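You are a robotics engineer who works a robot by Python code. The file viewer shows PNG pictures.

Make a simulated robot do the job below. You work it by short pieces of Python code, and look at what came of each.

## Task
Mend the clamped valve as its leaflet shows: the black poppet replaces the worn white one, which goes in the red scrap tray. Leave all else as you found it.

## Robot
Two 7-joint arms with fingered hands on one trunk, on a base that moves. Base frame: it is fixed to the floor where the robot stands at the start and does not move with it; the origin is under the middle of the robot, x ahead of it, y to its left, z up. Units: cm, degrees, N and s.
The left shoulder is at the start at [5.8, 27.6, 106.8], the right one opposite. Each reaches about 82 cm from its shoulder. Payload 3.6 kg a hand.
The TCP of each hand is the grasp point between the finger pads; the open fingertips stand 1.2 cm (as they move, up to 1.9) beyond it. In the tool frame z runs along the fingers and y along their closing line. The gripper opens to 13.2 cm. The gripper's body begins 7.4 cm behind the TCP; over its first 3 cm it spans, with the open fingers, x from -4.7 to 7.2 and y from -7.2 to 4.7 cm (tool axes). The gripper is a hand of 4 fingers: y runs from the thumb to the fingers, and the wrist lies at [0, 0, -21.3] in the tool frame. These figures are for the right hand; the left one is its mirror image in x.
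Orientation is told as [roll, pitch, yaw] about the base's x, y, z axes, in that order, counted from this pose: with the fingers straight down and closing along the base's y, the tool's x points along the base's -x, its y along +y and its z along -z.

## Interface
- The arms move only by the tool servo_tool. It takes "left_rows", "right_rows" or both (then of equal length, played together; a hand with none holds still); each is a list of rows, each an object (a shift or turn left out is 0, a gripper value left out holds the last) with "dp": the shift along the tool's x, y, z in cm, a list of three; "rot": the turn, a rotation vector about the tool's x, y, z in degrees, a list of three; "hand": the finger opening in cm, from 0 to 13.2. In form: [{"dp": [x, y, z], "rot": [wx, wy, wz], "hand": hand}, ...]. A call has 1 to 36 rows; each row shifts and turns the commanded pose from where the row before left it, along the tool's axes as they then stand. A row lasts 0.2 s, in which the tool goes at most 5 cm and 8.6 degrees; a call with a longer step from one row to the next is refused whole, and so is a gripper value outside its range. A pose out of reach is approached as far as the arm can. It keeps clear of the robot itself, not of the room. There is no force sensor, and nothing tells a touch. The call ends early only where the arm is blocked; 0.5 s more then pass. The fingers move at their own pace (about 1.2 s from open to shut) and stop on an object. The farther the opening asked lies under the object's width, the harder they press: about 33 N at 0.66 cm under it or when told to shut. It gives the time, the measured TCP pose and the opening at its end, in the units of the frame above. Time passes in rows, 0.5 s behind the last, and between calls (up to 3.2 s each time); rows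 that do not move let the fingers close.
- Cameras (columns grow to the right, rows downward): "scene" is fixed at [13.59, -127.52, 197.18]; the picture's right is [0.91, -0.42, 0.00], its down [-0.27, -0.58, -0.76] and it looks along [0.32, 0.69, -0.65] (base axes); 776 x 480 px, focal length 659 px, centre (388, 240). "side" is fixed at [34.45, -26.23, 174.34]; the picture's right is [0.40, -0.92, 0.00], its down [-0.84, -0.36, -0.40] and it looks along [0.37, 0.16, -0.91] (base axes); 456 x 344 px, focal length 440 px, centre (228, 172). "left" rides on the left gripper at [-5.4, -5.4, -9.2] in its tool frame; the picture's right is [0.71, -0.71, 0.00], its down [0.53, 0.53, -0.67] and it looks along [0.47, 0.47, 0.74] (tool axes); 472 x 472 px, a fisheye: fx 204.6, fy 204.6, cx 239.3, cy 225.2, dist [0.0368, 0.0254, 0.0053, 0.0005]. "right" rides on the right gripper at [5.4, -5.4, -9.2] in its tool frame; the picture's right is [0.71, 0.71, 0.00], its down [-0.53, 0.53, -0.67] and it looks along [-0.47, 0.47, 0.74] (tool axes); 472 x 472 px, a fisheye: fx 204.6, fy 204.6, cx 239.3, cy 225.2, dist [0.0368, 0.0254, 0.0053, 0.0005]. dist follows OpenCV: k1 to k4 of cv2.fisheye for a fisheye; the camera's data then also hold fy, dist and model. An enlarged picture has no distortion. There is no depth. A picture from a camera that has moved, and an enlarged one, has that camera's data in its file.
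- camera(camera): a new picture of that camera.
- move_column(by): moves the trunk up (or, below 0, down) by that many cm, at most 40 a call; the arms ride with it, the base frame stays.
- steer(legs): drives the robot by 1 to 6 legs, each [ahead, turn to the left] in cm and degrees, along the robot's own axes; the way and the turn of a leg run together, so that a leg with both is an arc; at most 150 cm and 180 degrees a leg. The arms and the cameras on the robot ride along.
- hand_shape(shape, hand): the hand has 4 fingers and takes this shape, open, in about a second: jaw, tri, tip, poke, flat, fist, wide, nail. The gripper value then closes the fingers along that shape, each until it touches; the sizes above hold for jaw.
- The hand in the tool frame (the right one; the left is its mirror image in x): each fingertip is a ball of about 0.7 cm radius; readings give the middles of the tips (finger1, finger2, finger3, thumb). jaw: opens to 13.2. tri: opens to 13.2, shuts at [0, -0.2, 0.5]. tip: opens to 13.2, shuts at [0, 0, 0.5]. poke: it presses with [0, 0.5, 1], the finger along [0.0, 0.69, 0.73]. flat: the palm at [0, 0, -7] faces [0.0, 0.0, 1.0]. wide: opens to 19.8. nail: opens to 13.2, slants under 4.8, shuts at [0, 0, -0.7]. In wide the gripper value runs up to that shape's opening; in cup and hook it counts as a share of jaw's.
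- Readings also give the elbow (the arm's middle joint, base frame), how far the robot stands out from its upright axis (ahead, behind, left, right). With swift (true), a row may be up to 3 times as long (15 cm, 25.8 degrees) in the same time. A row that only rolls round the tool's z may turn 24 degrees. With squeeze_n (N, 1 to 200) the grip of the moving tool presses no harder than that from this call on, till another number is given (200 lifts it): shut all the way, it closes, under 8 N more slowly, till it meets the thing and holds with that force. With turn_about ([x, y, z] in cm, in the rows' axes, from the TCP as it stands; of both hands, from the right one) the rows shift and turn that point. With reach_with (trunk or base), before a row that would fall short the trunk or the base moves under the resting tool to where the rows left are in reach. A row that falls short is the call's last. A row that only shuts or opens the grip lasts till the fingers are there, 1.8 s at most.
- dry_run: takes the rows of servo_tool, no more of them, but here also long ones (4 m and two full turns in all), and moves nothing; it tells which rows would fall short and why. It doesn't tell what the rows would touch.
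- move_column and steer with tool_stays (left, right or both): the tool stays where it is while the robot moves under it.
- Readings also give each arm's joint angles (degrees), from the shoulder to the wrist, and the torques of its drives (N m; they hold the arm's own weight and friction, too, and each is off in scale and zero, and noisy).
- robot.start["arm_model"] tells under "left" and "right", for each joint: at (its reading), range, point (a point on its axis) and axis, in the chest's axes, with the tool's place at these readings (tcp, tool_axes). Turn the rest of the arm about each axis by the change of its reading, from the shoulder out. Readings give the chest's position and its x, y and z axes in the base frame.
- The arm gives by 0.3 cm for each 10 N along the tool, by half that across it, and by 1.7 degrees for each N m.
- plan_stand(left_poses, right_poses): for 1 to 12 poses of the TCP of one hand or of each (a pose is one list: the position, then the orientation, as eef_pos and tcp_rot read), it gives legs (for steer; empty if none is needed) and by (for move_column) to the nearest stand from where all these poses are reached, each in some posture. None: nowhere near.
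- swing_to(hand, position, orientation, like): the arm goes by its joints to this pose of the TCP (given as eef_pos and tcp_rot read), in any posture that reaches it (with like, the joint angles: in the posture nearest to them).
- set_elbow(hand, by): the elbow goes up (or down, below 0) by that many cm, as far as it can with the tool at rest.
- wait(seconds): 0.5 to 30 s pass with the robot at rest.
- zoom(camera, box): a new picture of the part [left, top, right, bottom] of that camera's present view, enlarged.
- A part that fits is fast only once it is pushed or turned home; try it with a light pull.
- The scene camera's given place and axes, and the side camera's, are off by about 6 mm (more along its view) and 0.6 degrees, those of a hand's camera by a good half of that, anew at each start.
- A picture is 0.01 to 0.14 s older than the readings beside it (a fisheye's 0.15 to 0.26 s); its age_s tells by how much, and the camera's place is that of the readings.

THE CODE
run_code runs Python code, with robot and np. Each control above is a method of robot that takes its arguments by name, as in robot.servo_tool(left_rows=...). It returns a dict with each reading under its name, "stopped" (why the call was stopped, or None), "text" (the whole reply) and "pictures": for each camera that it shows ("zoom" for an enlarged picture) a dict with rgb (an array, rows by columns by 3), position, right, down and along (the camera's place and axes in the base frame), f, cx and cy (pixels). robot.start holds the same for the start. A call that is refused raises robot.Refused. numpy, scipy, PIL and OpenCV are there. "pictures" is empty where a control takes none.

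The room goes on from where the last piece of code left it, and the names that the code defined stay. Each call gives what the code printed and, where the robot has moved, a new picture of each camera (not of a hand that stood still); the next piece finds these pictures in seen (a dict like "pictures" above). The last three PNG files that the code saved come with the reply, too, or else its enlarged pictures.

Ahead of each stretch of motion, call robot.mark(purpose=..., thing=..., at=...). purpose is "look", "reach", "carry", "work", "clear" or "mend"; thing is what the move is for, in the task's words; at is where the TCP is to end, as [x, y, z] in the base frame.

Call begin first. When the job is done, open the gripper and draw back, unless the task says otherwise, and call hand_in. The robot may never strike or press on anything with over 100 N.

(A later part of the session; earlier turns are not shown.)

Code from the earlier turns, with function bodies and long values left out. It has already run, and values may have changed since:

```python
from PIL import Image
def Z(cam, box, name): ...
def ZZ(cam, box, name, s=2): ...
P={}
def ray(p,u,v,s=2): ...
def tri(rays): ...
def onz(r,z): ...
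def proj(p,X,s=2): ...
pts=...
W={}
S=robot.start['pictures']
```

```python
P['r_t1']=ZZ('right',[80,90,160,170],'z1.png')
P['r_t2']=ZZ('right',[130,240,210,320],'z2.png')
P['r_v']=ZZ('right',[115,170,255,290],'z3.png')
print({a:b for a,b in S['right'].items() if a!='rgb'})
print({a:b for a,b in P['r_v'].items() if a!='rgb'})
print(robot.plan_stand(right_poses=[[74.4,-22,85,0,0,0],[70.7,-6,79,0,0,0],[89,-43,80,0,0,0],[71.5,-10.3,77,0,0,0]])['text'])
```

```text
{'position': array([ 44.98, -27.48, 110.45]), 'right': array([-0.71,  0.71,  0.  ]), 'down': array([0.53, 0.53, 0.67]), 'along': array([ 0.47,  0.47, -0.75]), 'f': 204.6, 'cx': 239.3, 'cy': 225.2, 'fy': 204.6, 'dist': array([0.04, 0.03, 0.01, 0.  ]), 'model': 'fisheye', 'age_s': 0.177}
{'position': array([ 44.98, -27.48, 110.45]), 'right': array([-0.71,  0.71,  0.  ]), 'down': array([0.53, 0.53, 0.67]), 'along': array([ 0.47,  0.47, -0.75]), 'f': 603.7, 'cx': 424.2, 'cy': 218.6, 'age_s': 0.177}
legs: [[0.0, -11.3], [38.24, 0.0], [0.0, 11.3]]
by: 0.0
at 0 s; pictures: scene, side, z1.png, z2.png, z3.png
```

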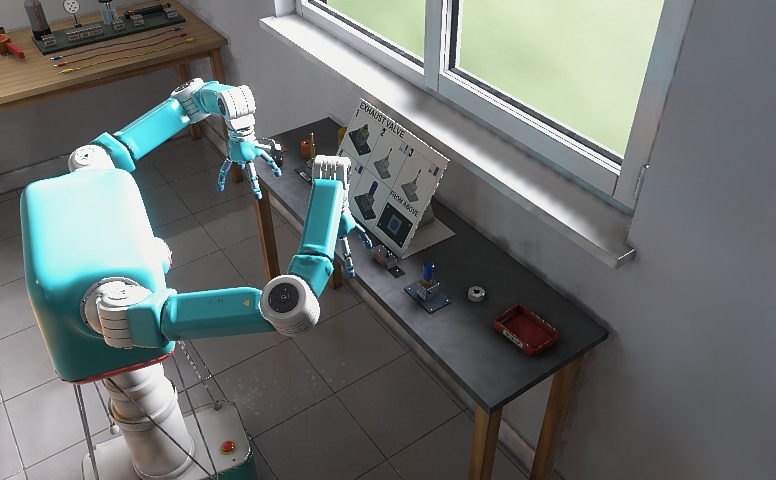

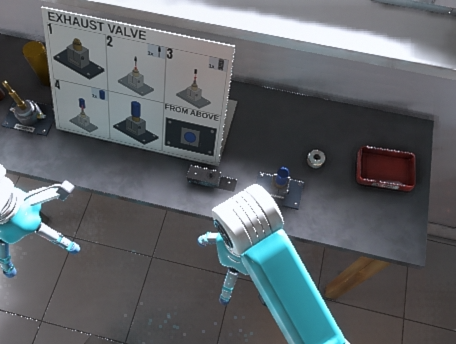

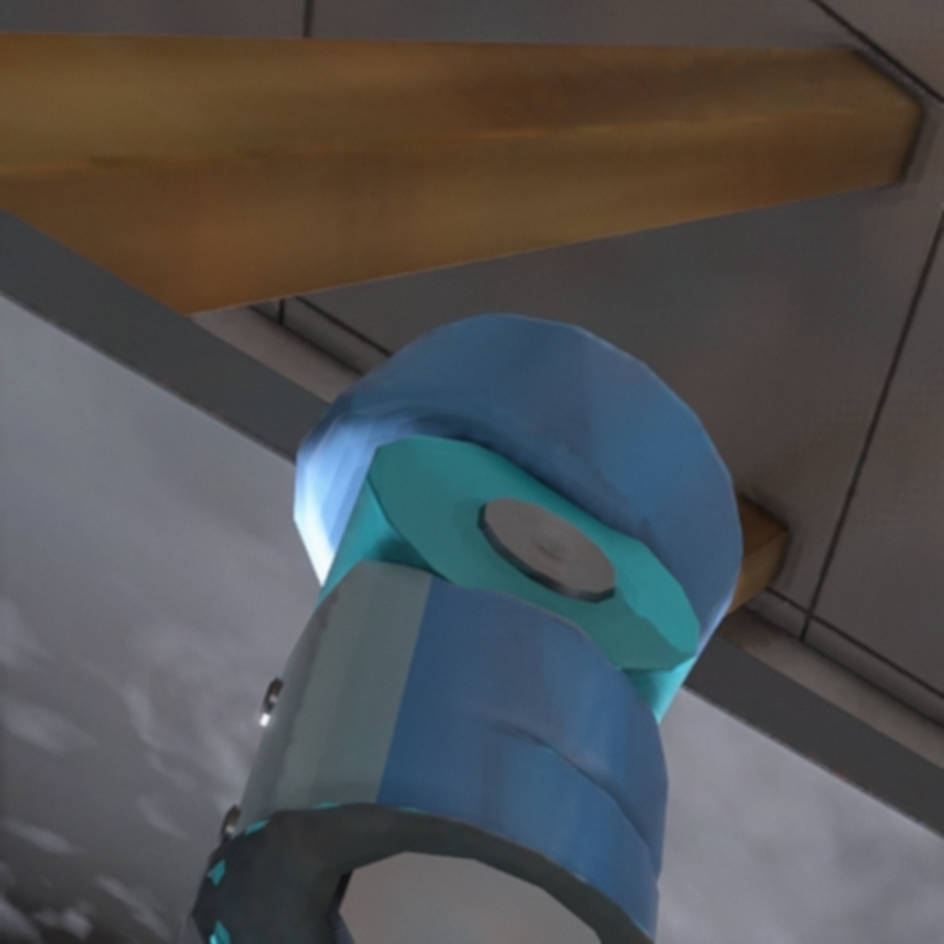

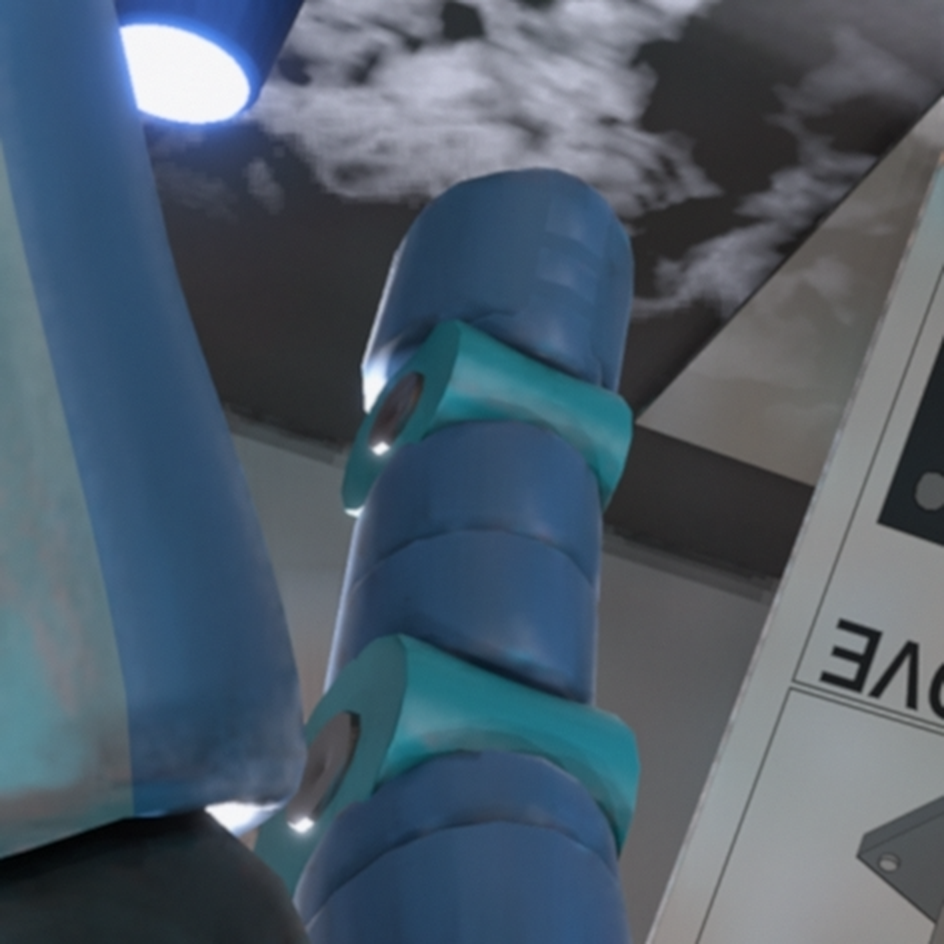

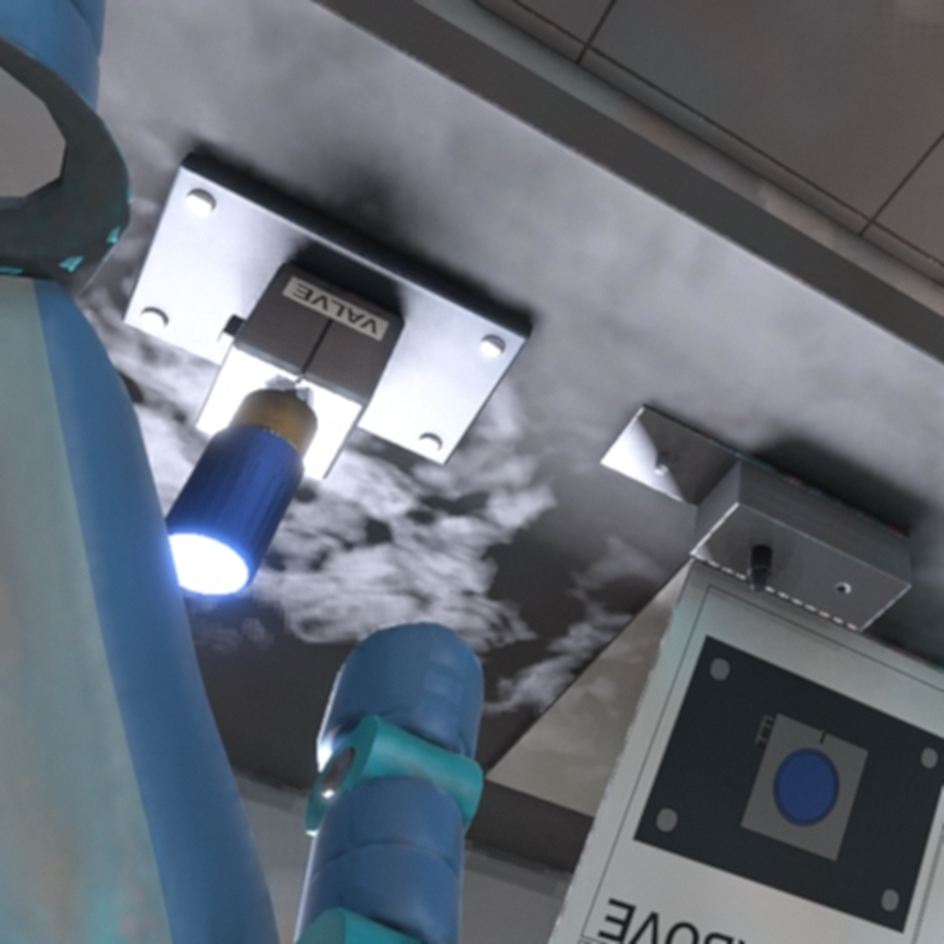

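```python
from scipy.spatial.transform import Rotation as Rot
import pickle, cv2
R0=np.diag([-1.,1,-1])
def Rof(rpy): return Rot.from_euler('xyz',rpy,degrees=True).as_matrix()@R0
def show(r,keys=('time_s','stopped','right_eef_pos','right_tcp_rot','right_opening','right_shape','right_fingertips','right_joint angles','right_joint torques','right_elbow')):
    for k in keys: print(k,':',r.get(k))
robot.mark(purpose='reach',thing='blue valve cap',at=[74.4,-22,85.3])
r=robot.move_column(by=12,tool_stays='right'); show(r)
r=robot.steer(legs=[[26,0]]); print(r['text'])
last=r
```

```text
time_s : 2.5
stopped : None
right_eef_pos : [50.41, -22.02, 101.18]
right_tcp_rot : [0.1, 0.1, 0.1]
right_opening : 13.2
right_shape : jaw
right_fingertips : [[7.22, -0.06, 0.51], [0.03, 7.26, 0.58], [-7.27, -0.03, 0.51], [0.04, -7.3, 0.48]]
right_joint angles : [74.6, 48.9, -53.2, 90.5, 85.4, -103.4, -35.4]
right_joint torques : [14.25, 7.25, 5.49, 0.13, -0.02, -0.06, -0.15]
right_elbow : [31.62, -43.07, 116.42]
time_s: 4.6
left_eef_pos: [65.94, 11.65, 115.24]
left_tcp_rot: [-0.1, 0.2, 0.2]
left_opening: 13.19
left_shape: jaw
left_fingertips: [[-7.34, -0.01, 0.51], [0.03, 7.27, 0.53], [7.29, -0.01, 0.51], [0.02, -7.27, 0.49]]
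left_joint angles: [95.6, 43.5, -52.7, 100.0, -73.9, 110.6, -8.6]
left_joint torques: [11.03, 4.49, 5.12, -0.95, -0.07, 0.07, 0.12]
left_elbow: [59.06, 37.32, 125.82]
right_eef_pos: [76.06, -22.02, 101.19]
right_tcp_rot: [0.1, 0.2, 0.2]
right_opening: 13.2
right_shape: jaw
right_fingertips: [[7.22, -0.06, 0.51], [0.03, 7.26, 0.58], [-7.27, -0.03, 0.51], [0.04, -7.3, 0.48]]
right_joint angles: [74.6, 48.9, -53.2, 90.5, 85.5, -103.4, -35.4]
right_joint torques: [14.15, 6.13, 5.04, -0.34, 0.03, 0.05, -0.21]
right_elbow: [57.54, -43.23, 116.37]
trunk travel left (down, up): [-44.2, 23.3]
robot x, y, heading: [25.73, 0.28, 0.1]
stands out: [58.4, 25.9, 44.2, 50.6]
chest position: [26.14, -0.01, 116.54]
chest axes: [[0.9997, 0.0021, -0.0247], [-0.0021, 1.0, 0.0], [0.0247, 0.0, 0.9997]]
at 5 s; pictures: scene, right, left, side
```

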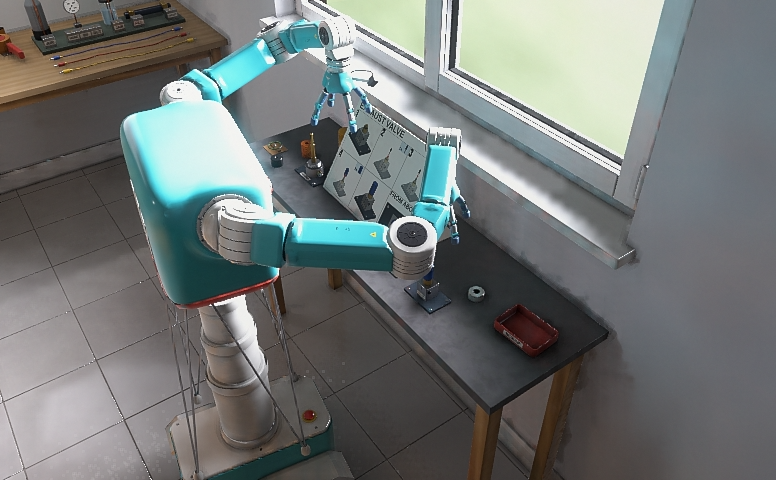

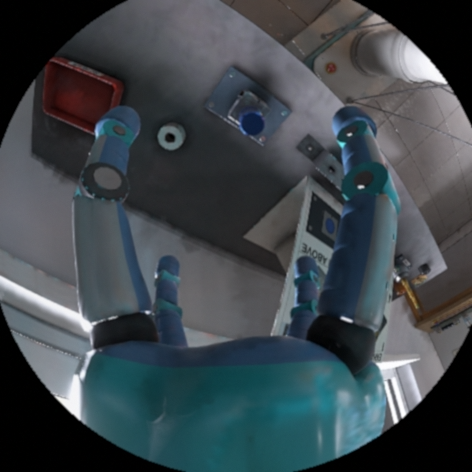

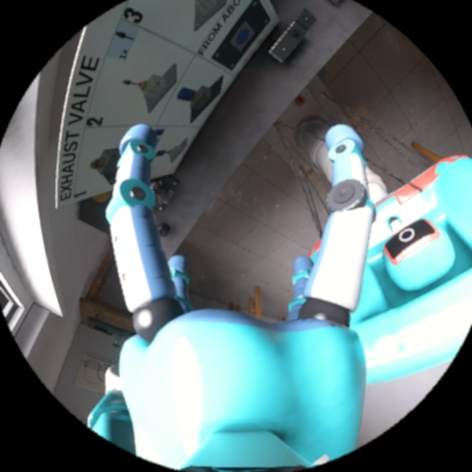

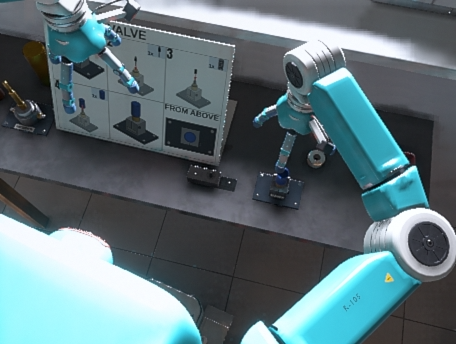

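```python
RD={}
def snap(key,cam,box,name,s=2):
    p=ZZ(cam,box,name,s); P[key]=p; RD[key]=last; p['cam']=cam; return p
snap('a_v','right',[200,58,298,156],'z1.png')
snap('a_h','right',[285,120,365,200],'z2.png')
snap('a_r','right',[135,97,215,177],'z3.png')
for k in ['a_v']: print({a:(b.tolist() if hasattr(b,'tolist') else b) for a,b in P[k].items() if a!='rgb'})
```

```text
{'position': [70.81, -27.28, 110.32], 'right': [-0.7079, 0.7063, 0.0008], 'down': [0.5274, 0.5279, 0.6657], 'along': [0.4698, 0.4717, -0.7462], 'f': 685.9, 'cx': 193.4, 'cy': 711.8, 'age_s': 0.179, 'cam': 'right'}
at 5 s; pictures: z1.png, z2.png, z3.png
```

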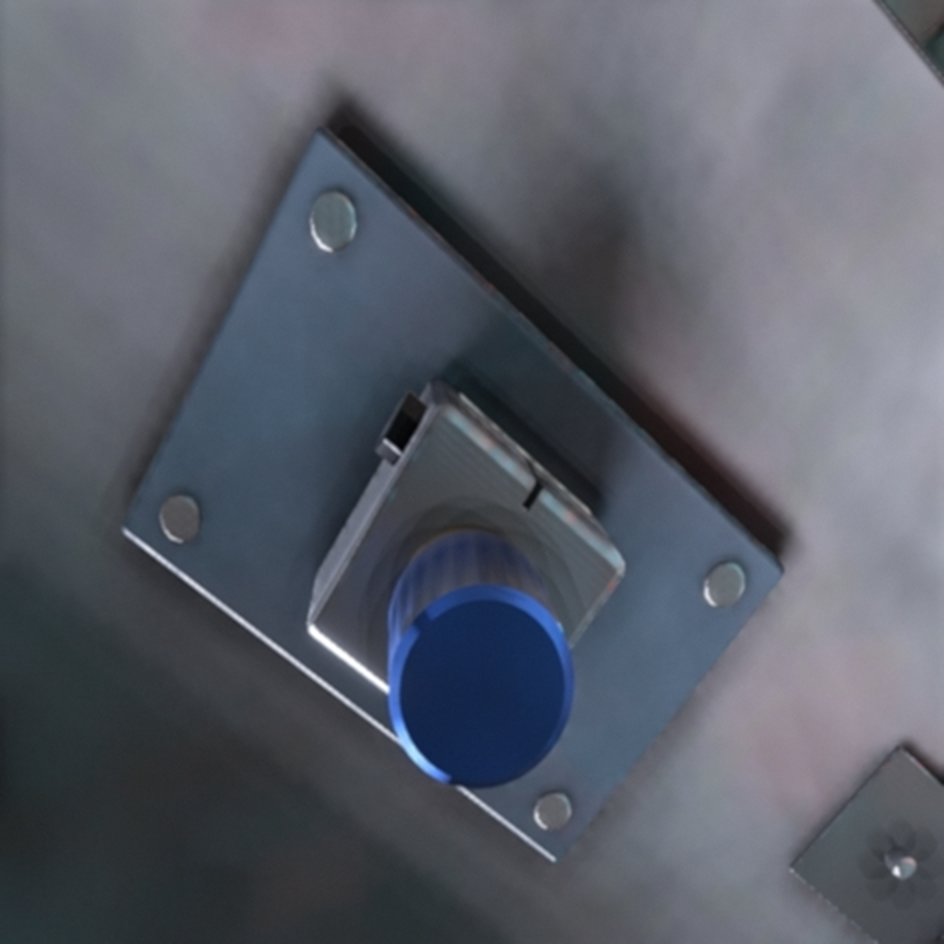

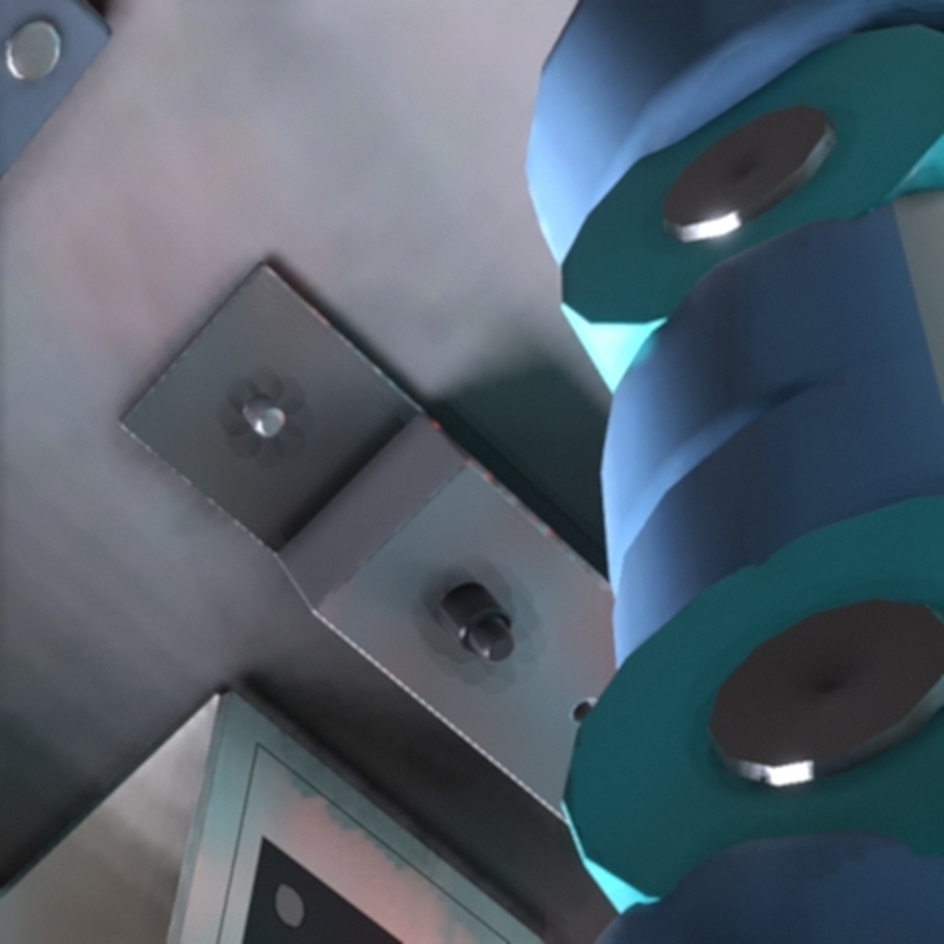

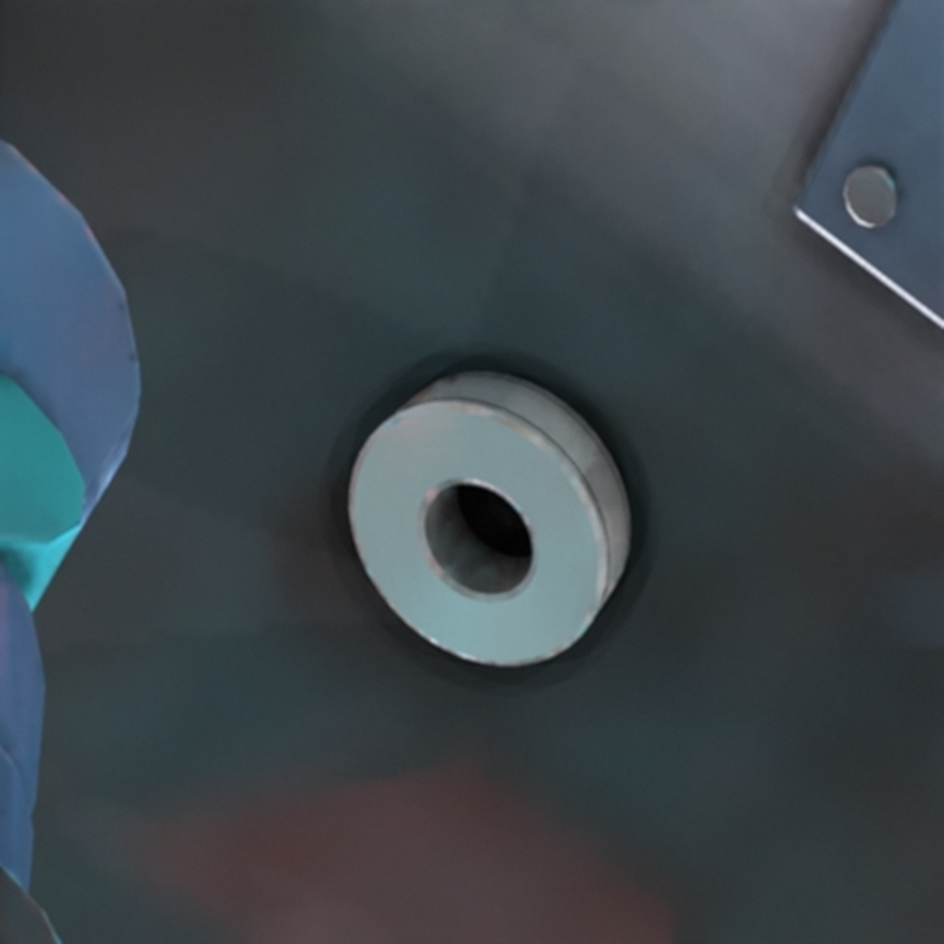

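```python
print(onz(ray(P['a_v'],483,692),86.6), onz(ray(P['a_v'],333,221),76.45), W['boltFR'])
def Ryaw(y): return Rof([0,0,y])
cmd={'p':np.array(last['right_eef_pos'],float),'R':Rof(last['right_tcp_rot']),'yaw':0.2,'hand':13.2}
def rows_from(poses):
    p=cmd['p'].copy();R=cmd['R'].copy();rows=[]
    for q,Q,h in poses:
        row={'dp':[round(float(v),4) for v in R.T@(q-p)],'rot':[round(float(v),4) for v in Rot.from_matrix(R.T@Q).as_rotvec(degrees=True)]}
        if h is not None: row['hand']=round(float(h),3)
        rows.append(row);p=q;R=Q
    return rows
def run(poses,yaw=None,quiet=False,**kw):
    global last
    rows=rows_from(poses)
    r=robot.servo_tool(right_rows=rows,**kw); last=r
    cmd['p']=poses[-1][0].copy();cmd['R']=poses[-1][1].copy()
    if yaw is not None: cmd['yaw']=yaw
    hs=[h for _,_,h in poses if h is not None]
    if hs: cmd['hand']=hs[-1]
    if not quiet:
        show(r); print('cmd',cmd['p'],cmd['yaw'],'err',np.array(r['right_eef_pos'])-cmd['p'],Rot.from_matrix(Rof(r['right_tcp_rot'])@cmd['R'].T).as_rotvec(degrees=True))
    if r['stopped']: print('STOPPED',r['text'])
    return r
def ease(n,e=0.25):
    t=(np.arange(n)+0.5)/n
    v=np.minimum(1,np.minimum(t,1-t)/e+0.15) if e>0 else np.ones(n)
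    return np.cumsum(v)/v.sum()
def line(p,yaw,n,hand=None,e=0.25,p0=None,y0=None,h0=None):
    p0=cmd['p'] if p0 is None else np.array(p0,float); y0=cmd['yaw'] if y0 is None else y0; h0=cmd['hand'] if h0 is None else h0
    p=np.array(p,float)
    return [(p0+(p-p0)*s,Ryaw(y0+(yaw-y0)*s),None if hand is None else h0+(hand-h0)*s) for s in ease(n,e)]
full=line([74.5,-22,96],-100,14,9,e=0.1)
print(robot.dry_run(right_rows=rows_from(full+line([74.5,-22,85.3],-195,14,5,e=0.1,p0=[74.5,-22,96],y0=-100,h0=9)))['text'])
r=run(full,yaw=-100)
```

```text
[ 73.8  -22.13  86.6 ] [ 71.71 -27.77  76.45] [ 72.69 -26.98  76.43]
every row is in reach
right fingertips at the last pose, as now bent (base frame): [[81.4, -23.9, 84.9], [72.6, -29.0, 84.9], [67.5, -20.1, 84.9], [76.3, -15.0, 84.9]]
time_s : 8.6
stopped : None
right_eef_pos : [74.43, -22.14, 96.02]
right_tcp_rot : [0.0, -0.2, -99.8]
right_opening : 8.88
right_shape : jaw
right_fingertips : [[5.2, 0.0, 0.39], [-0.02, 5.2, 0.53], [-5.25, 0.08, 0.57], [0.02, -5.21, 0.43]]
right_joint angles : [67.6, 48.7, -53.2, 95.7, 80.7, -100.5, 66.7]
right_joint torques : [13.37, 6.33, 5.23, -0.08, -0.04, 0.11, -0.22]
right_elbow : [56.46, -44.38, 112.86]
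cmd [ 74.5 -22.   96. ] -100 err [-0.07 -0.14  0.02] [-0.2   0.03  0.2 ]
at 9 s; pictures: scene, right, side
```

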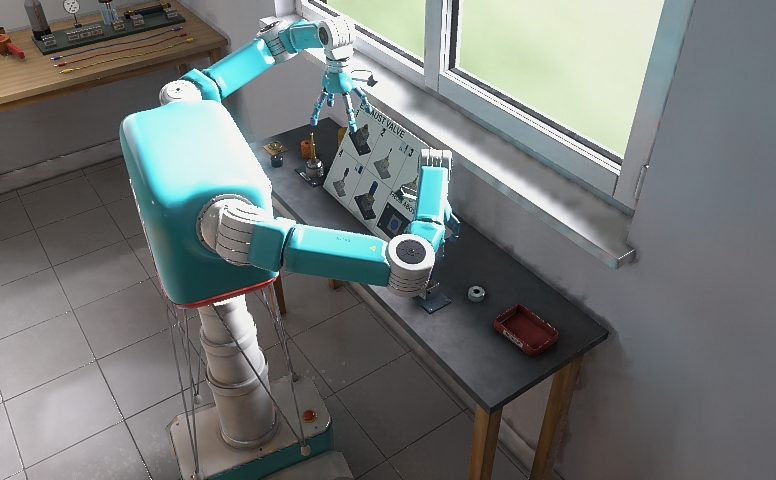

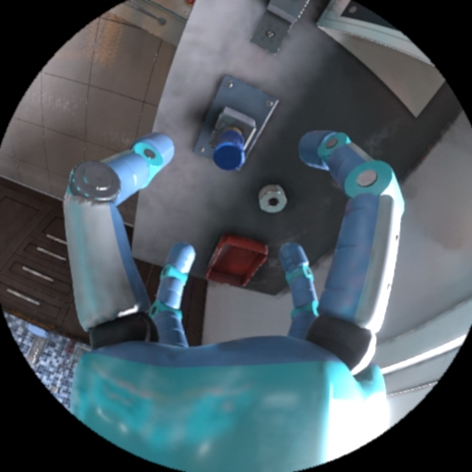

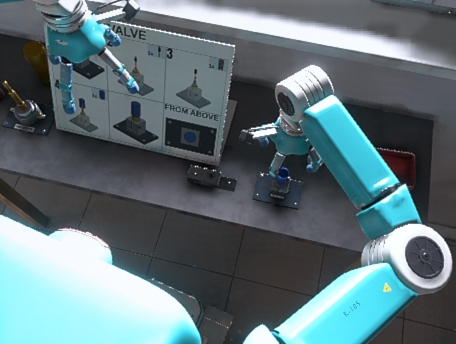

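```python
snap('b_v','right',[185,70,289,174],'z1.png')
snap('b_h','right',[238,0,318,70],'z2.png')
snap('b_r','right',[232,158,312,238],'z3.png')
```

```text
at 9 s; pictures: z1.png, z2.png, z3.png
```

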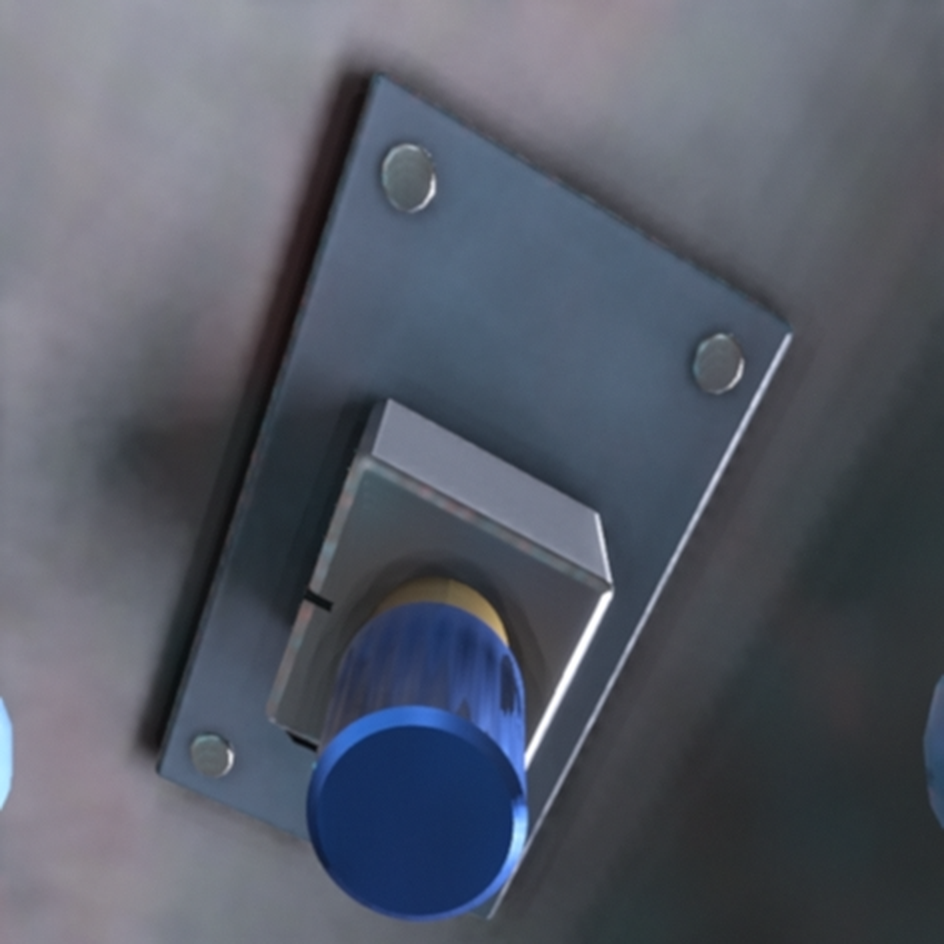

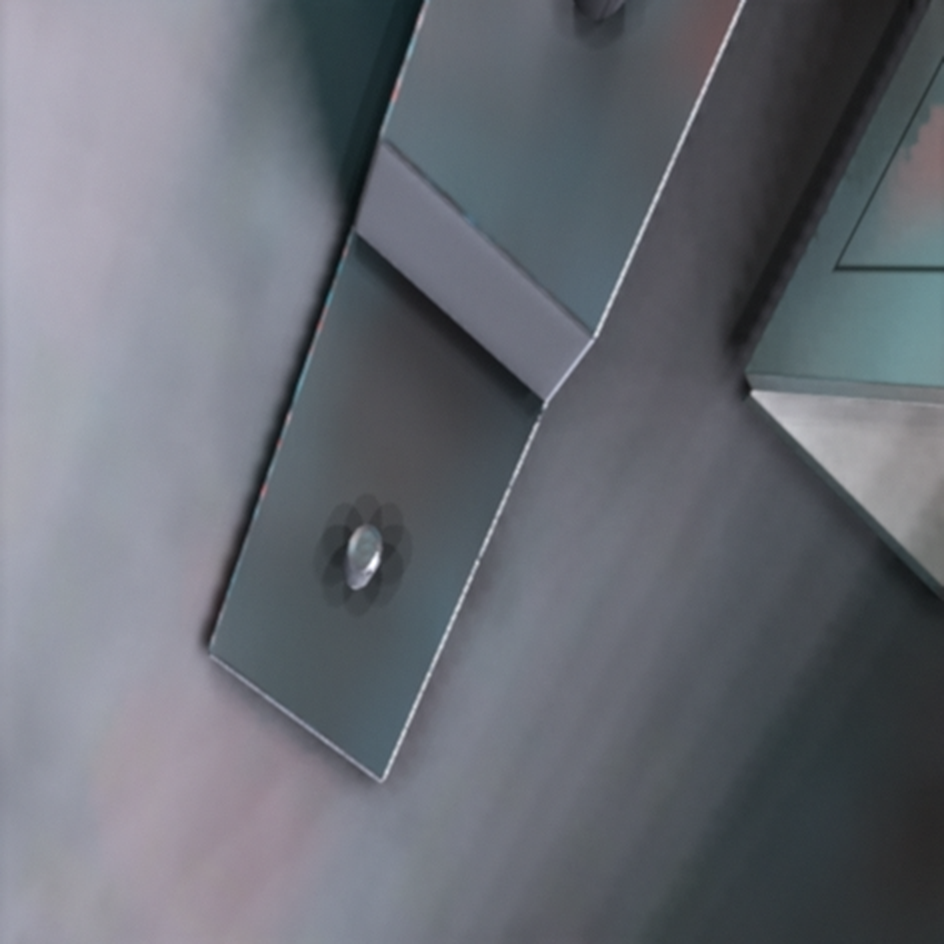

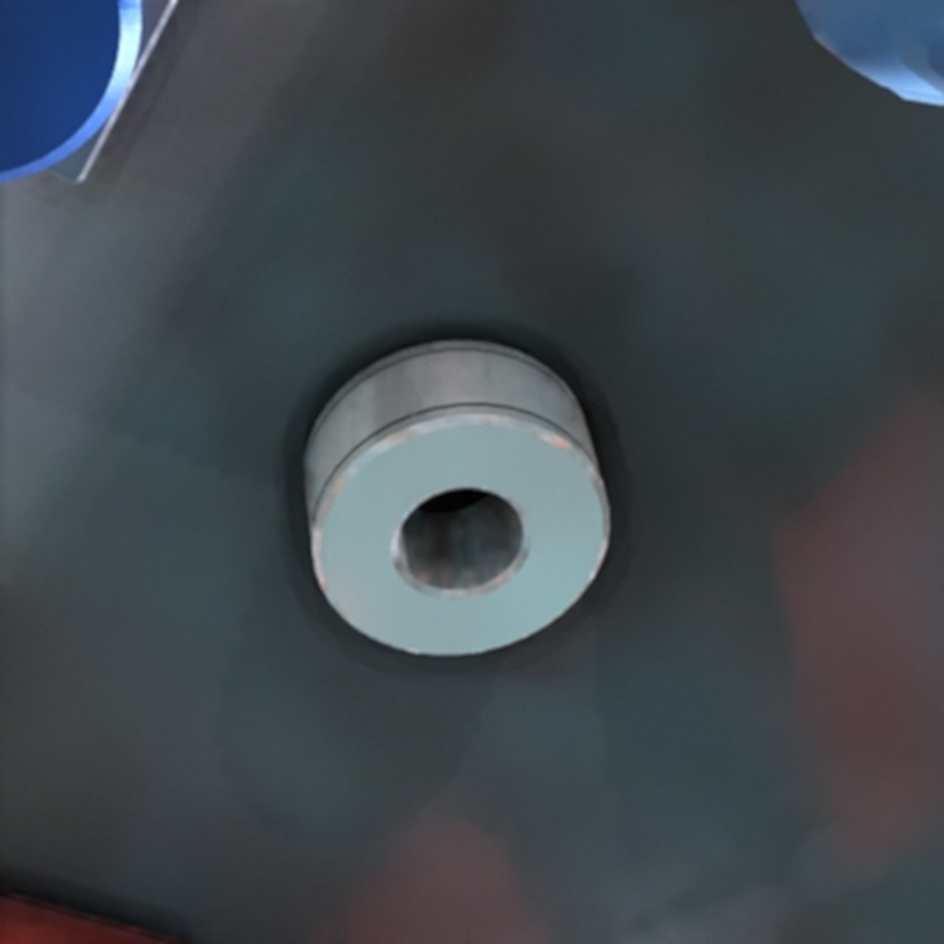

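```python
from scipy.optimize import least_squares
for k in P:
    if 'cam' not in P[k]: P[k]['cam']='scene' if k.startswith('sc') else ('side' if k.startswith('sd') else 'right')
OBS=[]  # (pic, point, u, v, sigma px)
for k,(a,u,v,b,u2,v2) in pts.items():
    if k.startswith('block') or k=='leafcorner': continue
    OBS+= [(a,k,u,v,2.),(b,k,u2,v2,2.)]
OBS+=[('sc_valve','boltFL',465,510,2),('sd_valve','boltBL',174,228,2),('sc_valve','plateFL',397,512,2),('sd_valve','plateBL',141,187,2),
('sc_tray','ring',387,216,2),('sd_tray','ring',136,277,2),
('a_v','boltFR',333,222,2),('a_v','boltBR',180,519,2),('a_v','boltFL',725,585,2),('a_v','boltBL',553,812,2),('a_v','captop',483,692,2),
('a_v','plateFR',320,129,2.5),('a_v','plateBR',122,530,2.5),('a_v','plateFL',783,571,2.5),('a_v','plateBL',556,862,2.5),
('a_h','pegtop',269,423,2.5),('a_h','poptop',494,642,2.5),('a_h','hpFR',264,262,2.5),('a_h','hpBR',120,423,2.5),('a_h','hFR',470,462,3),('a_h','hBR',314,610,3),('a_r','ring',478,541,2.5),
('b_v','boltFL',409,178,2),('b_v','boltBL',719,364,2),('b_v','boltFR',212,756,2),('b_v','captop',416,824,2),
('b_v','plateFL',376,74,2.5),('b_v','plateBL',793,332,2.5),('b_v','plateFR',159,773,2.5),('b_v','plateBR',490,921,2.5),
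('b_h','pegtop',365,546,4),('b_h','hpFR',209,654,3),('b_h','hpBR',383,782,3),('b_h','hFR',385,140,3),('b_h','hBR',596,338,3),('b_r','ring',461,544,2.5)]
CAL={'scene':np.zeros(6),'side':np.zeros(6),'right':np.zeros(6),'left':np.zeros(6)}
def camfix(p,c=None,d=None):
    c=CAL[p['cam']] if c is None else c
    A=np.array([p['right'],p['down'],p['along']]).T
    u,_,vt=np.linalg.svd(A);A=u@vt
    o=np.array(p['position'])+A@c[:3]; A=A@Rot.from_rotvec(c[3:],degrees=True).as_matrix()
    if d is not None:
        o=o+d[:3];A=Rot.from_rotvec(d[3:],degrees=True).as_matrix()@A
    return o,A
def prj(p,X,c=None,d=None,s=2):
    o,A=camfix(p,c,d); v=(np.array(X)-o)@A
    return np.stack([(p['cx']+p['f']*v[...,0]/v[...,2]+0.5)*s-0.5,(p['cy']+p['f']*v[...,1]/v[...,2]+0.5)*s-0.5],-1)
def cray(p,u,v,s=2,d=None):
    o,A=camfix(p,None,d);u=(u+0.5)/s-0.5; v=(v+0.5)/s-0.5
    dd=A@np.array([(u-p['cx'])/p['f'],(v-p['cy'])/p['f'],1]);return o,dd/np.linalg.norm(dd)
DV={}
def BA(verbose=True):
    names=sorted({o[1] for o in OBS}); cams=['scene','side','right']
    views=sorted({o[0].split('_')[0] for o in OBS if P[o[0]]['cam']=='right'})
    for n in names:
        if n not in W: W[n]=tri([cray(P[o[0]],o[2],o[3]) for o in OBS if o[1]==n])[0]
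    x0=np.concatenate([CAL[c] for c in cams]+[np.zeros(6) for v in views]+[W[n] for n in names])
    def un(x):
        C={c:x[6*i:6*i+6] for i,c in enumerate(cams)};k=18
        D={v:x[k+6*i:k+6*i+6] for i,v in enumerate(views)};k+=6*len(views)
        return C,D,{n:x[k+3*i:k+3*i+3] for i,n in enumerate(names)}
    def f(x):
        C,D,X=un(x);res=[];cache={}
        for a,n,u,v,s in OBS:
            p=P[a]
            if a not in cache: cache[a]=camfix(p,C[p['cam']],D.get(a.split('_')[0]) if p['cam']=='right' else None)
            o,A=cache[a];w=(X[n]-o)@A
            res+=[((p['cx']+p['f']*w[0]/w[2]+0.5)*2-0.5-u)/s,((p['cy']+p['f']*w[1]/w[2]+0.5)*2-0.5-v)/s]
        for c in cams:
            k=0.5 if c=='right' else 1
            res+=list(C[c]/(k*np.array([.5,.5,.9,.5,.5,.5])))
        for v in views: res+=list(D[v]/np.array([.03,.03,.03,.06,.06,.06]))
        return np.array(res)
    s=least_squares(f,x0,loss='soft_l1',f_scale=2); C,D,X=un(s.x);CAL.update(C);W.update(X);DV.update(D)
    cov=np.linalg.inv(s.jac.T@s.jac);sd=un(np.sqrt(np.diag(cov)))
    rr=f(s.x)[:2*len(OBS)].reshape(-1,2)
    print('rms',np.sqrt((rr**2).mean()))
    if verbose:
        for c in cams: print(c,C[c],sd[0][c])
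        for v in views: print(v,D[v])
        for n in names: print(n,X[n],sd[2][n])
        for o,e in zip(OBS,rr):
            if np.abs(e).max()>2: print('big',o,e)
BA()
```

```text
rms 0.4020626069000279
scene [-0.06 -0.16  0.97  0.52 -0.06  0.34] [0.4  0.45 0.87 0.18 0.14 0.2 ]
side [-0.15 -0.18 -0.83  0.03  0.1  -0.11] [0.32 0.33 0.57 0.19 0.18 0.19]
right [ 0.25  0.1   0.69 -0.31  0.04 -0.14] [0.06 0.22 0.26 0.14 0.15 0.16]
a [-0.    0.    0.02  0.02 -0.01  0.  ]
b [ 0.   -0.   -0.02  0.    0.01  0.01]
boltBL [ 75.52 -17.13  79.17] [0.06 0.05 0.43]
boltBR [ 77.08 -26.17  79.2 ] [0.06 0.06 0.41]
boltFL [ 70.4  -18.02  79.14] [0.05 0.05 0.41]
boltFR [ 71.98 -27.05  79.19] [0.05 0.06 0.4 ]
captop [ 73.71 -22.11  89.06] [0.04 0.04 0.36]
hBL [70.65 -0.9  80.7 ] [0.09 0.16 0.45]
hBR [71.92 -8.19 80.73] [0.06 0.11 0.43]
hFL [67.59 -1.42 80.67] [0.09 0.16 0.45]
hFR [68.85 -8.72 80.73] [0.07 0.1  0.42]
hole [69.41 -3.07 80.72] [0.09 0.15 0.44]
hpBR [ 72.62 -12.14  78.43] [0.06 0.08 0.43]
hpFR [ 69.51 -12.71  78.44] [0.06 0.08 0.43]
pegtop [ 70.78 -10.73  79.19] [0.06 0.09 0.43]
plateBL [ 76.22 -16.17  78.86] [0.07 0.06 0.45]
plateBR [ 78.03 -26.84  79.  ] [0.06 0.06 0.41]
plateFL [ 69.43 -17.35  78.92] [0.06 0.06 0.41]
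plateFR [ 71.33 -28.01  79.01] [0.06 0.06 0.4 ]
poptop [70.03 -6.54 82.36] [0.07 0.12 0.42]
ring [ 84.82 -27.62  80.3 ] [0.08 0.07 0.41]
at 9 s; pictures: none, as the robot has not moved
```

```python
robot.mark(purpose='reach',thing='blue valve cap',at=[73.7,-22.1,87.8])
r=run(line([73.78,-22.0,92.3],-195,13,5.5,e=0.1),yaw=-195)
```

```text
time_s : 11.6
stopped : None
right_eef_pos : [73.69, -22.0, 92.17]
right_tcp_rot : [-0.2, 0.0, 165.0]
right_opening : 5.51
right_shape : jaw
right_fingertips : [[3.39, 0.04, 0.46], [0.02, 3.39, 0.52], [-3.41, -0.03, 0.44], [0.08, -3.42, 0.48]]
right_joint angles : [59.8, 45.5, -48.3, 97.0, 73.4, -101.8, 161.1]
right_joint torques : [13.23, 6.93, 4.96, 1.12, -0.04, 0.13, -0.2]
right_elbow : [55.61, -43.93, 108.8]
cmd [ 73.78 -22.    92.3 ] -195 err [-0.09  0.   -0.13] [ 0.19 -0.05 -0.  ]
at 12 s; pictures: scene, right, side
```

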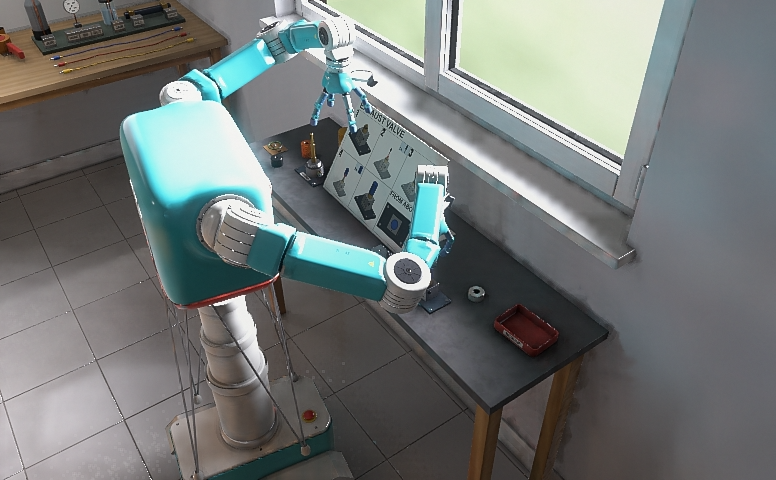

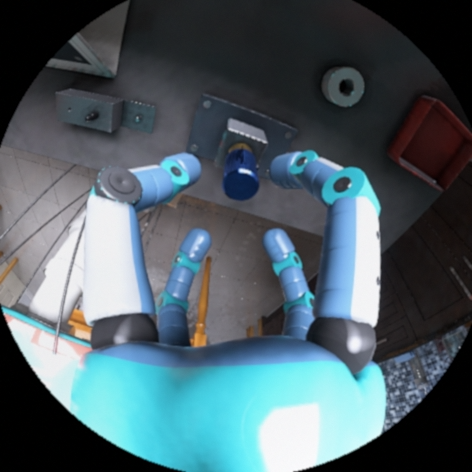

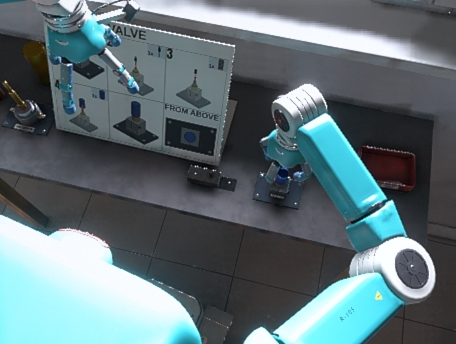

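```python
snap('c_v','right',[184,88,304,208],'z1.png')
snap('c_h','right',[52,62,162,160],'z2.png')
snap('c_r','right',[303,47,383,127],'z3.png')
for k in ['c_v','c_h','c_r']:
    print(k,{n:prj(P[k],W[n]).round(0).tolist() for n in W if np.all((prj(P[k],W[n])>0)&(prj(P[k],W[n])<944)) and not n.startswith('block')})
```

```text
c_v {'captop': [426.0, 794.0], 'boltFR': [621.0, 699.0], 'boltBR': [767.0, 409.0], 'plateBR': [839.0, 371.0], 'plateFR': [642.0, 746.0], 'boltBL': [183.0, 163.0], 'boltFL': [112.0, 519.0], 'plateBL': [141.0, 63.0], 'plateFL': [55.0, 545.0]}
c_h {'hole': [298.0, 510.0], 'poptop': [452.0, 601.0], 'pegtop': [779.0, 655.0], 'hBL': [127.0, 350.0], 'hFL': [210.0, 559.0], 'hBR': [610.0, 536.0], 'hFR': [633.0, 706.0], 'hpBR': [874.0, 602.0], 'hpFR': [871.0, 747.0], 'leafcorner': [652.0, 287.0]}
c_r {'ring': [414.0, 533.0]}
at 12 s; pictures: z1.png, z2.png, z3.png
```

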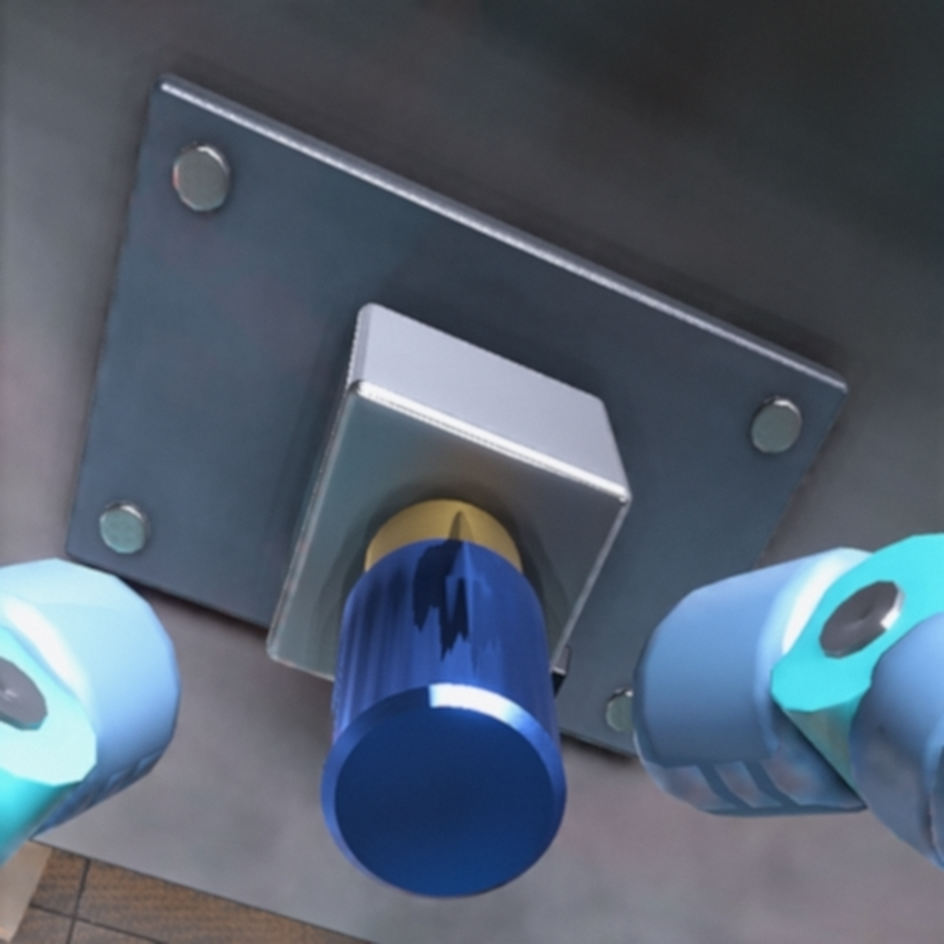

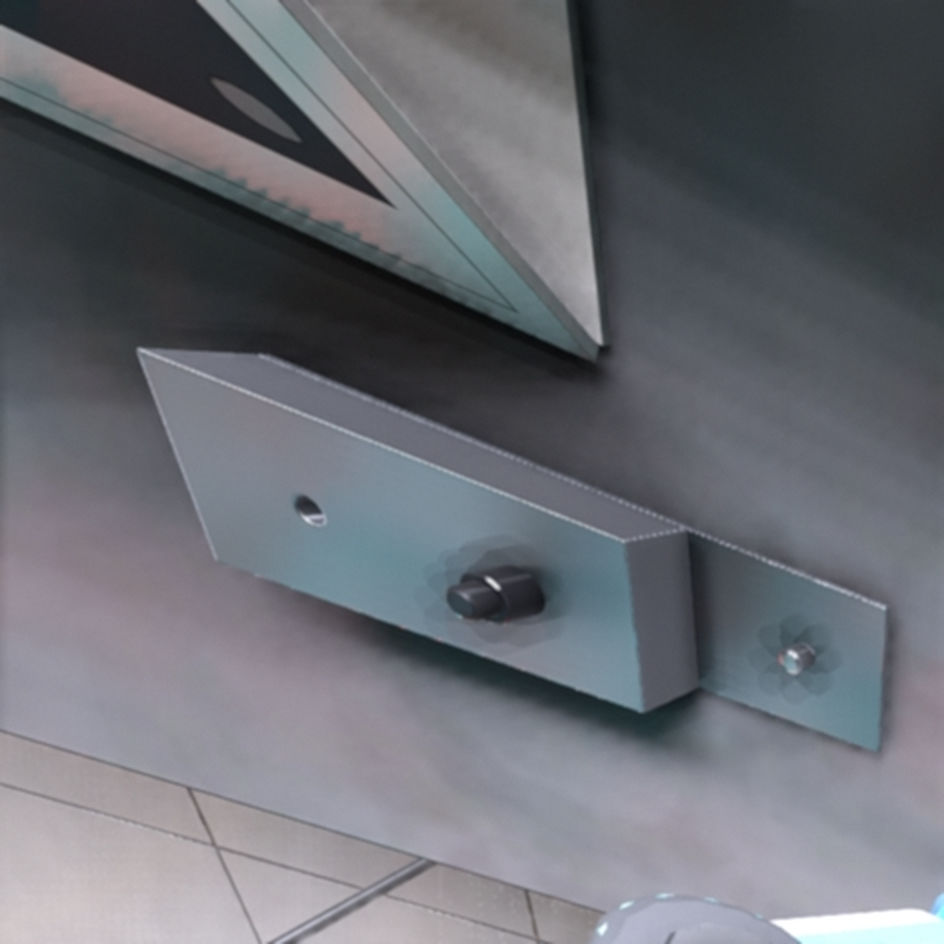

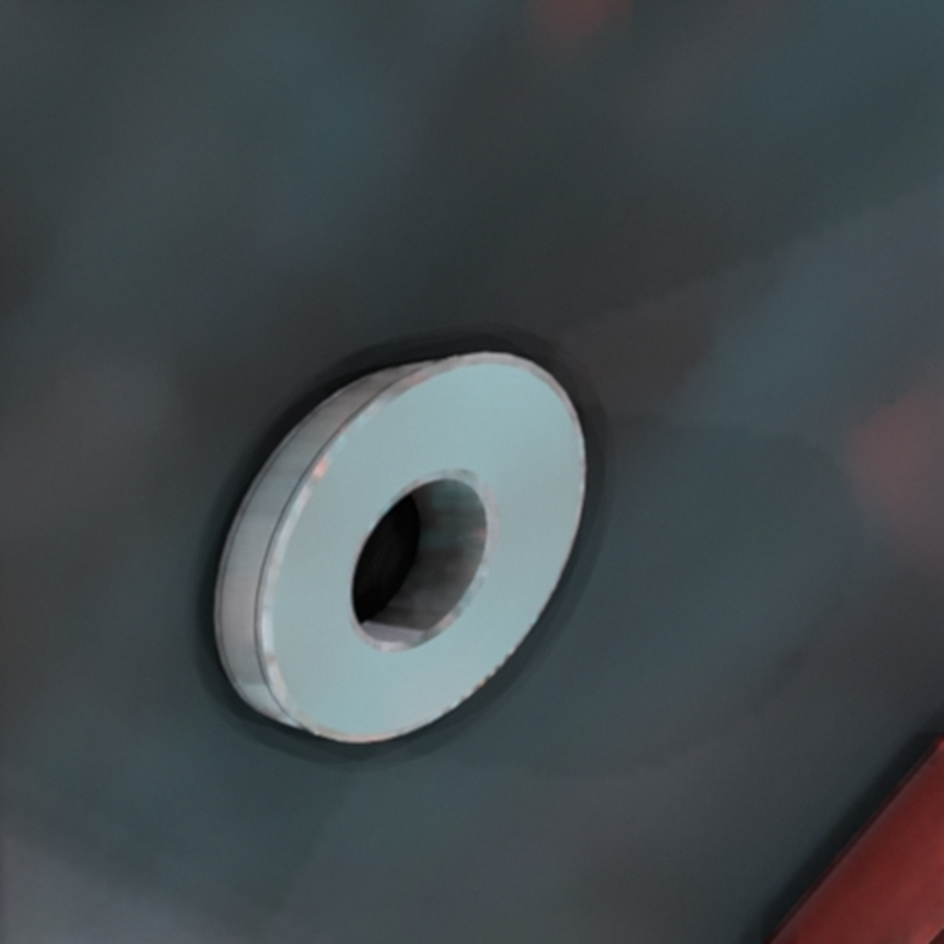

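```python
OBS+=[('c_v','boltBL',202,180,2),('c_v','boltBR',776,428,2),('c_v','boltFL',123,529,2),('c_v','captop',443,804,2.5),
('c_v','plateBL',161,84,3),('c_v','plateBR',850,389,3),('c_v','plateFL',66,556,3),
('c_h','hole',310,511,2),('c_h','poptop',464,600,2),('c_h','pegtop',792,660,2.5),('c_h','hBL',138,349,2.5),('c_h','hFL',217,560,2.5),('c_h','hBR',624,541,2.5),('c_h','hFR',642,712,2.5),('c_h','hpBR',887,607,2.5),('c_h','hpFR',879,752,2.5),('c_r','ring',423,561,2.5)]
OBS+=[('r_v','boltFR',200,203,3),('r_v','boltBR',153,319,3),('r_v','boltFL',492,347,3),('r_v','boltBL',431,443,3),('r_v','captop',208,564,3),('r_v','hole',843,588,3)]
BA()
```

```text
rms 0.540149272658981
scene [ 0.02  0.05  0.6   0.56 -0.09  0.35] [0.38 0.4  0.59 0.14 0.13 0.16]
side [-0.19 -0.15 -1.3   0.    0.14 -0.06] [0.31 0.32 0.42 0.18 0.17 0.14]
right [ 0.12  0.08  0.65 -0.29  0.15 -0.18] [0.05 0.21 0.25 0.11 0.11 0.11]
a [-0.05 -0.01  0.03  0.01  0.07 -0.06]
b [ 0.04 -0.04 -0.02 -0.08 -0.02 -0.05]
c [ 0.    0.04 -0.02  0.05 -0.02  0.18]
r [ 0.01  0.    0.01  0.01 -0.02  0.01]
boltBL [ 75.46 -17.24  79.13] [0.04 0.04 0.35]
boltBR [ 77.  -26.3  79.2] [0.04 0.04 0.35]
boltFL [ 70.34 -18.11  79.1 ] [0.04 0.04 0.34]
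boltFR [ 71.92 -27.18  79.14] [0.04 0.04 0.34]
captop [ 73.67 -22.2   89.  ] [0.03 0.03 0.32]
hBL [70.63 -0.85 80.58] [0.06 0.1  0.35]
hBR [71.87 -8.24 80.66] [0.05 0.07 0.35]
hFL [67.54 -1.39 80.58] [0.07 0.09 0.35]
hFR [68.78 -8.78 80.68] [0.05 0.06 0.34]
hole [69.38 -3.06 80.61] [0.06 0.08 0.35]
hpBR [ 72.57 -12.21  78.36] [0.04 0.05 0.35]
hpFR [ 69.44 -12.78  78.38] [0.04 0.05 0.35]
pegtop [ 70.72 -10.79  79.12] [0.04 0.06 0.35]
plateBL [ 76.14 -16.29  78.88] [0.04 0.04 0.36]
plateBR [ 77.97 -26.97  78.98] [0.04 0.04 0.35]
plateFL [ 69.35 -17.45  78.88] [0.04 0.04 0.35]
plateFR [ 71.27 -28.14  78.96] [0.04 0.04 0.34]
poptop [70.01 -6.52 82.23] [0.05 0.07 0.34]
ring [ 84.76 -27.74  80.3 ] [0.06 0.05 0.35]
big ('a_h', 'poptop', 494, 642, 2.5) [0.87 2.33]
at 12 s; pictures: none, as the robot has not moved
```

```python
from PIL import ImageDraw
def toolpose(r): return np.array(r['right_eef_pos']),Rof(r['right_tcp_rot'])
def canvas(key,s=2):
    im=Image.fromarray(P[key]['rgb']);return im.resize((im.width*s,im.height*s),Image.LANCZOS)
def circ(c,r,n=(0,0,1),N=48):
    n=np.array(n,float);n/=np.linalg.norm(n);a=np.cross(n,[1,0.01,0]);a/=np.linalg.norm(a);b=np.cross(n,a);t=np.linspace(0,2*np.pi,N+1)
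    return np.array(c)+r*(np.outer(np.cos(t),a)+np.outer(np.sin(t),b))
def poly(im,key,X,col='red',s=2,d=None,w=1):
    ImageDraw.Draw(im).line([tuple(q) for q in prj(P[key],X,s=s,d=d)],fill=col,width=w)
def tipsdraw(im,key,s=2,rad=0.7):
    p,R=toolpose(RD[key]);o,A=camfix(P[key])
    for t in RD[key]['right_fingertips']:
        c=p+R@np.array(t);poly(im,key,circ(c,rad,c-o),'yellow',s)
snap('c_f','right',[150,135,330,315],'z0.png')
im=canvas('c_f');tipsdraw(im,'c_f');poly(im,'c_f',circ(W['captop'],1.13));poly(im,'c_f',circ(W['captop']-[0,0,.2],1.3));poly(im,'c_f',circ(W['captop']-[0,0,4.0],1.3));im.save('z1.png')
snap('c_sd','side',[247,145,323,202],'z0.png')
im=canvas('c_sd');tipsdraw(im,'c_sd');im.save('z2.png')
im=canvas('sc_valve');
for dz,rr in [(0,1.13),(.2,1.3),(4.0,1.3),(6,1.06)]: poly(im,'sc_valve',circ(W['captop']-[0,0,dz],rr))
im.crop((500,50,1100,650)).save('z3.png')
```

```text
at 12 s; pictures: z0.png, z2.png, z3.png
```

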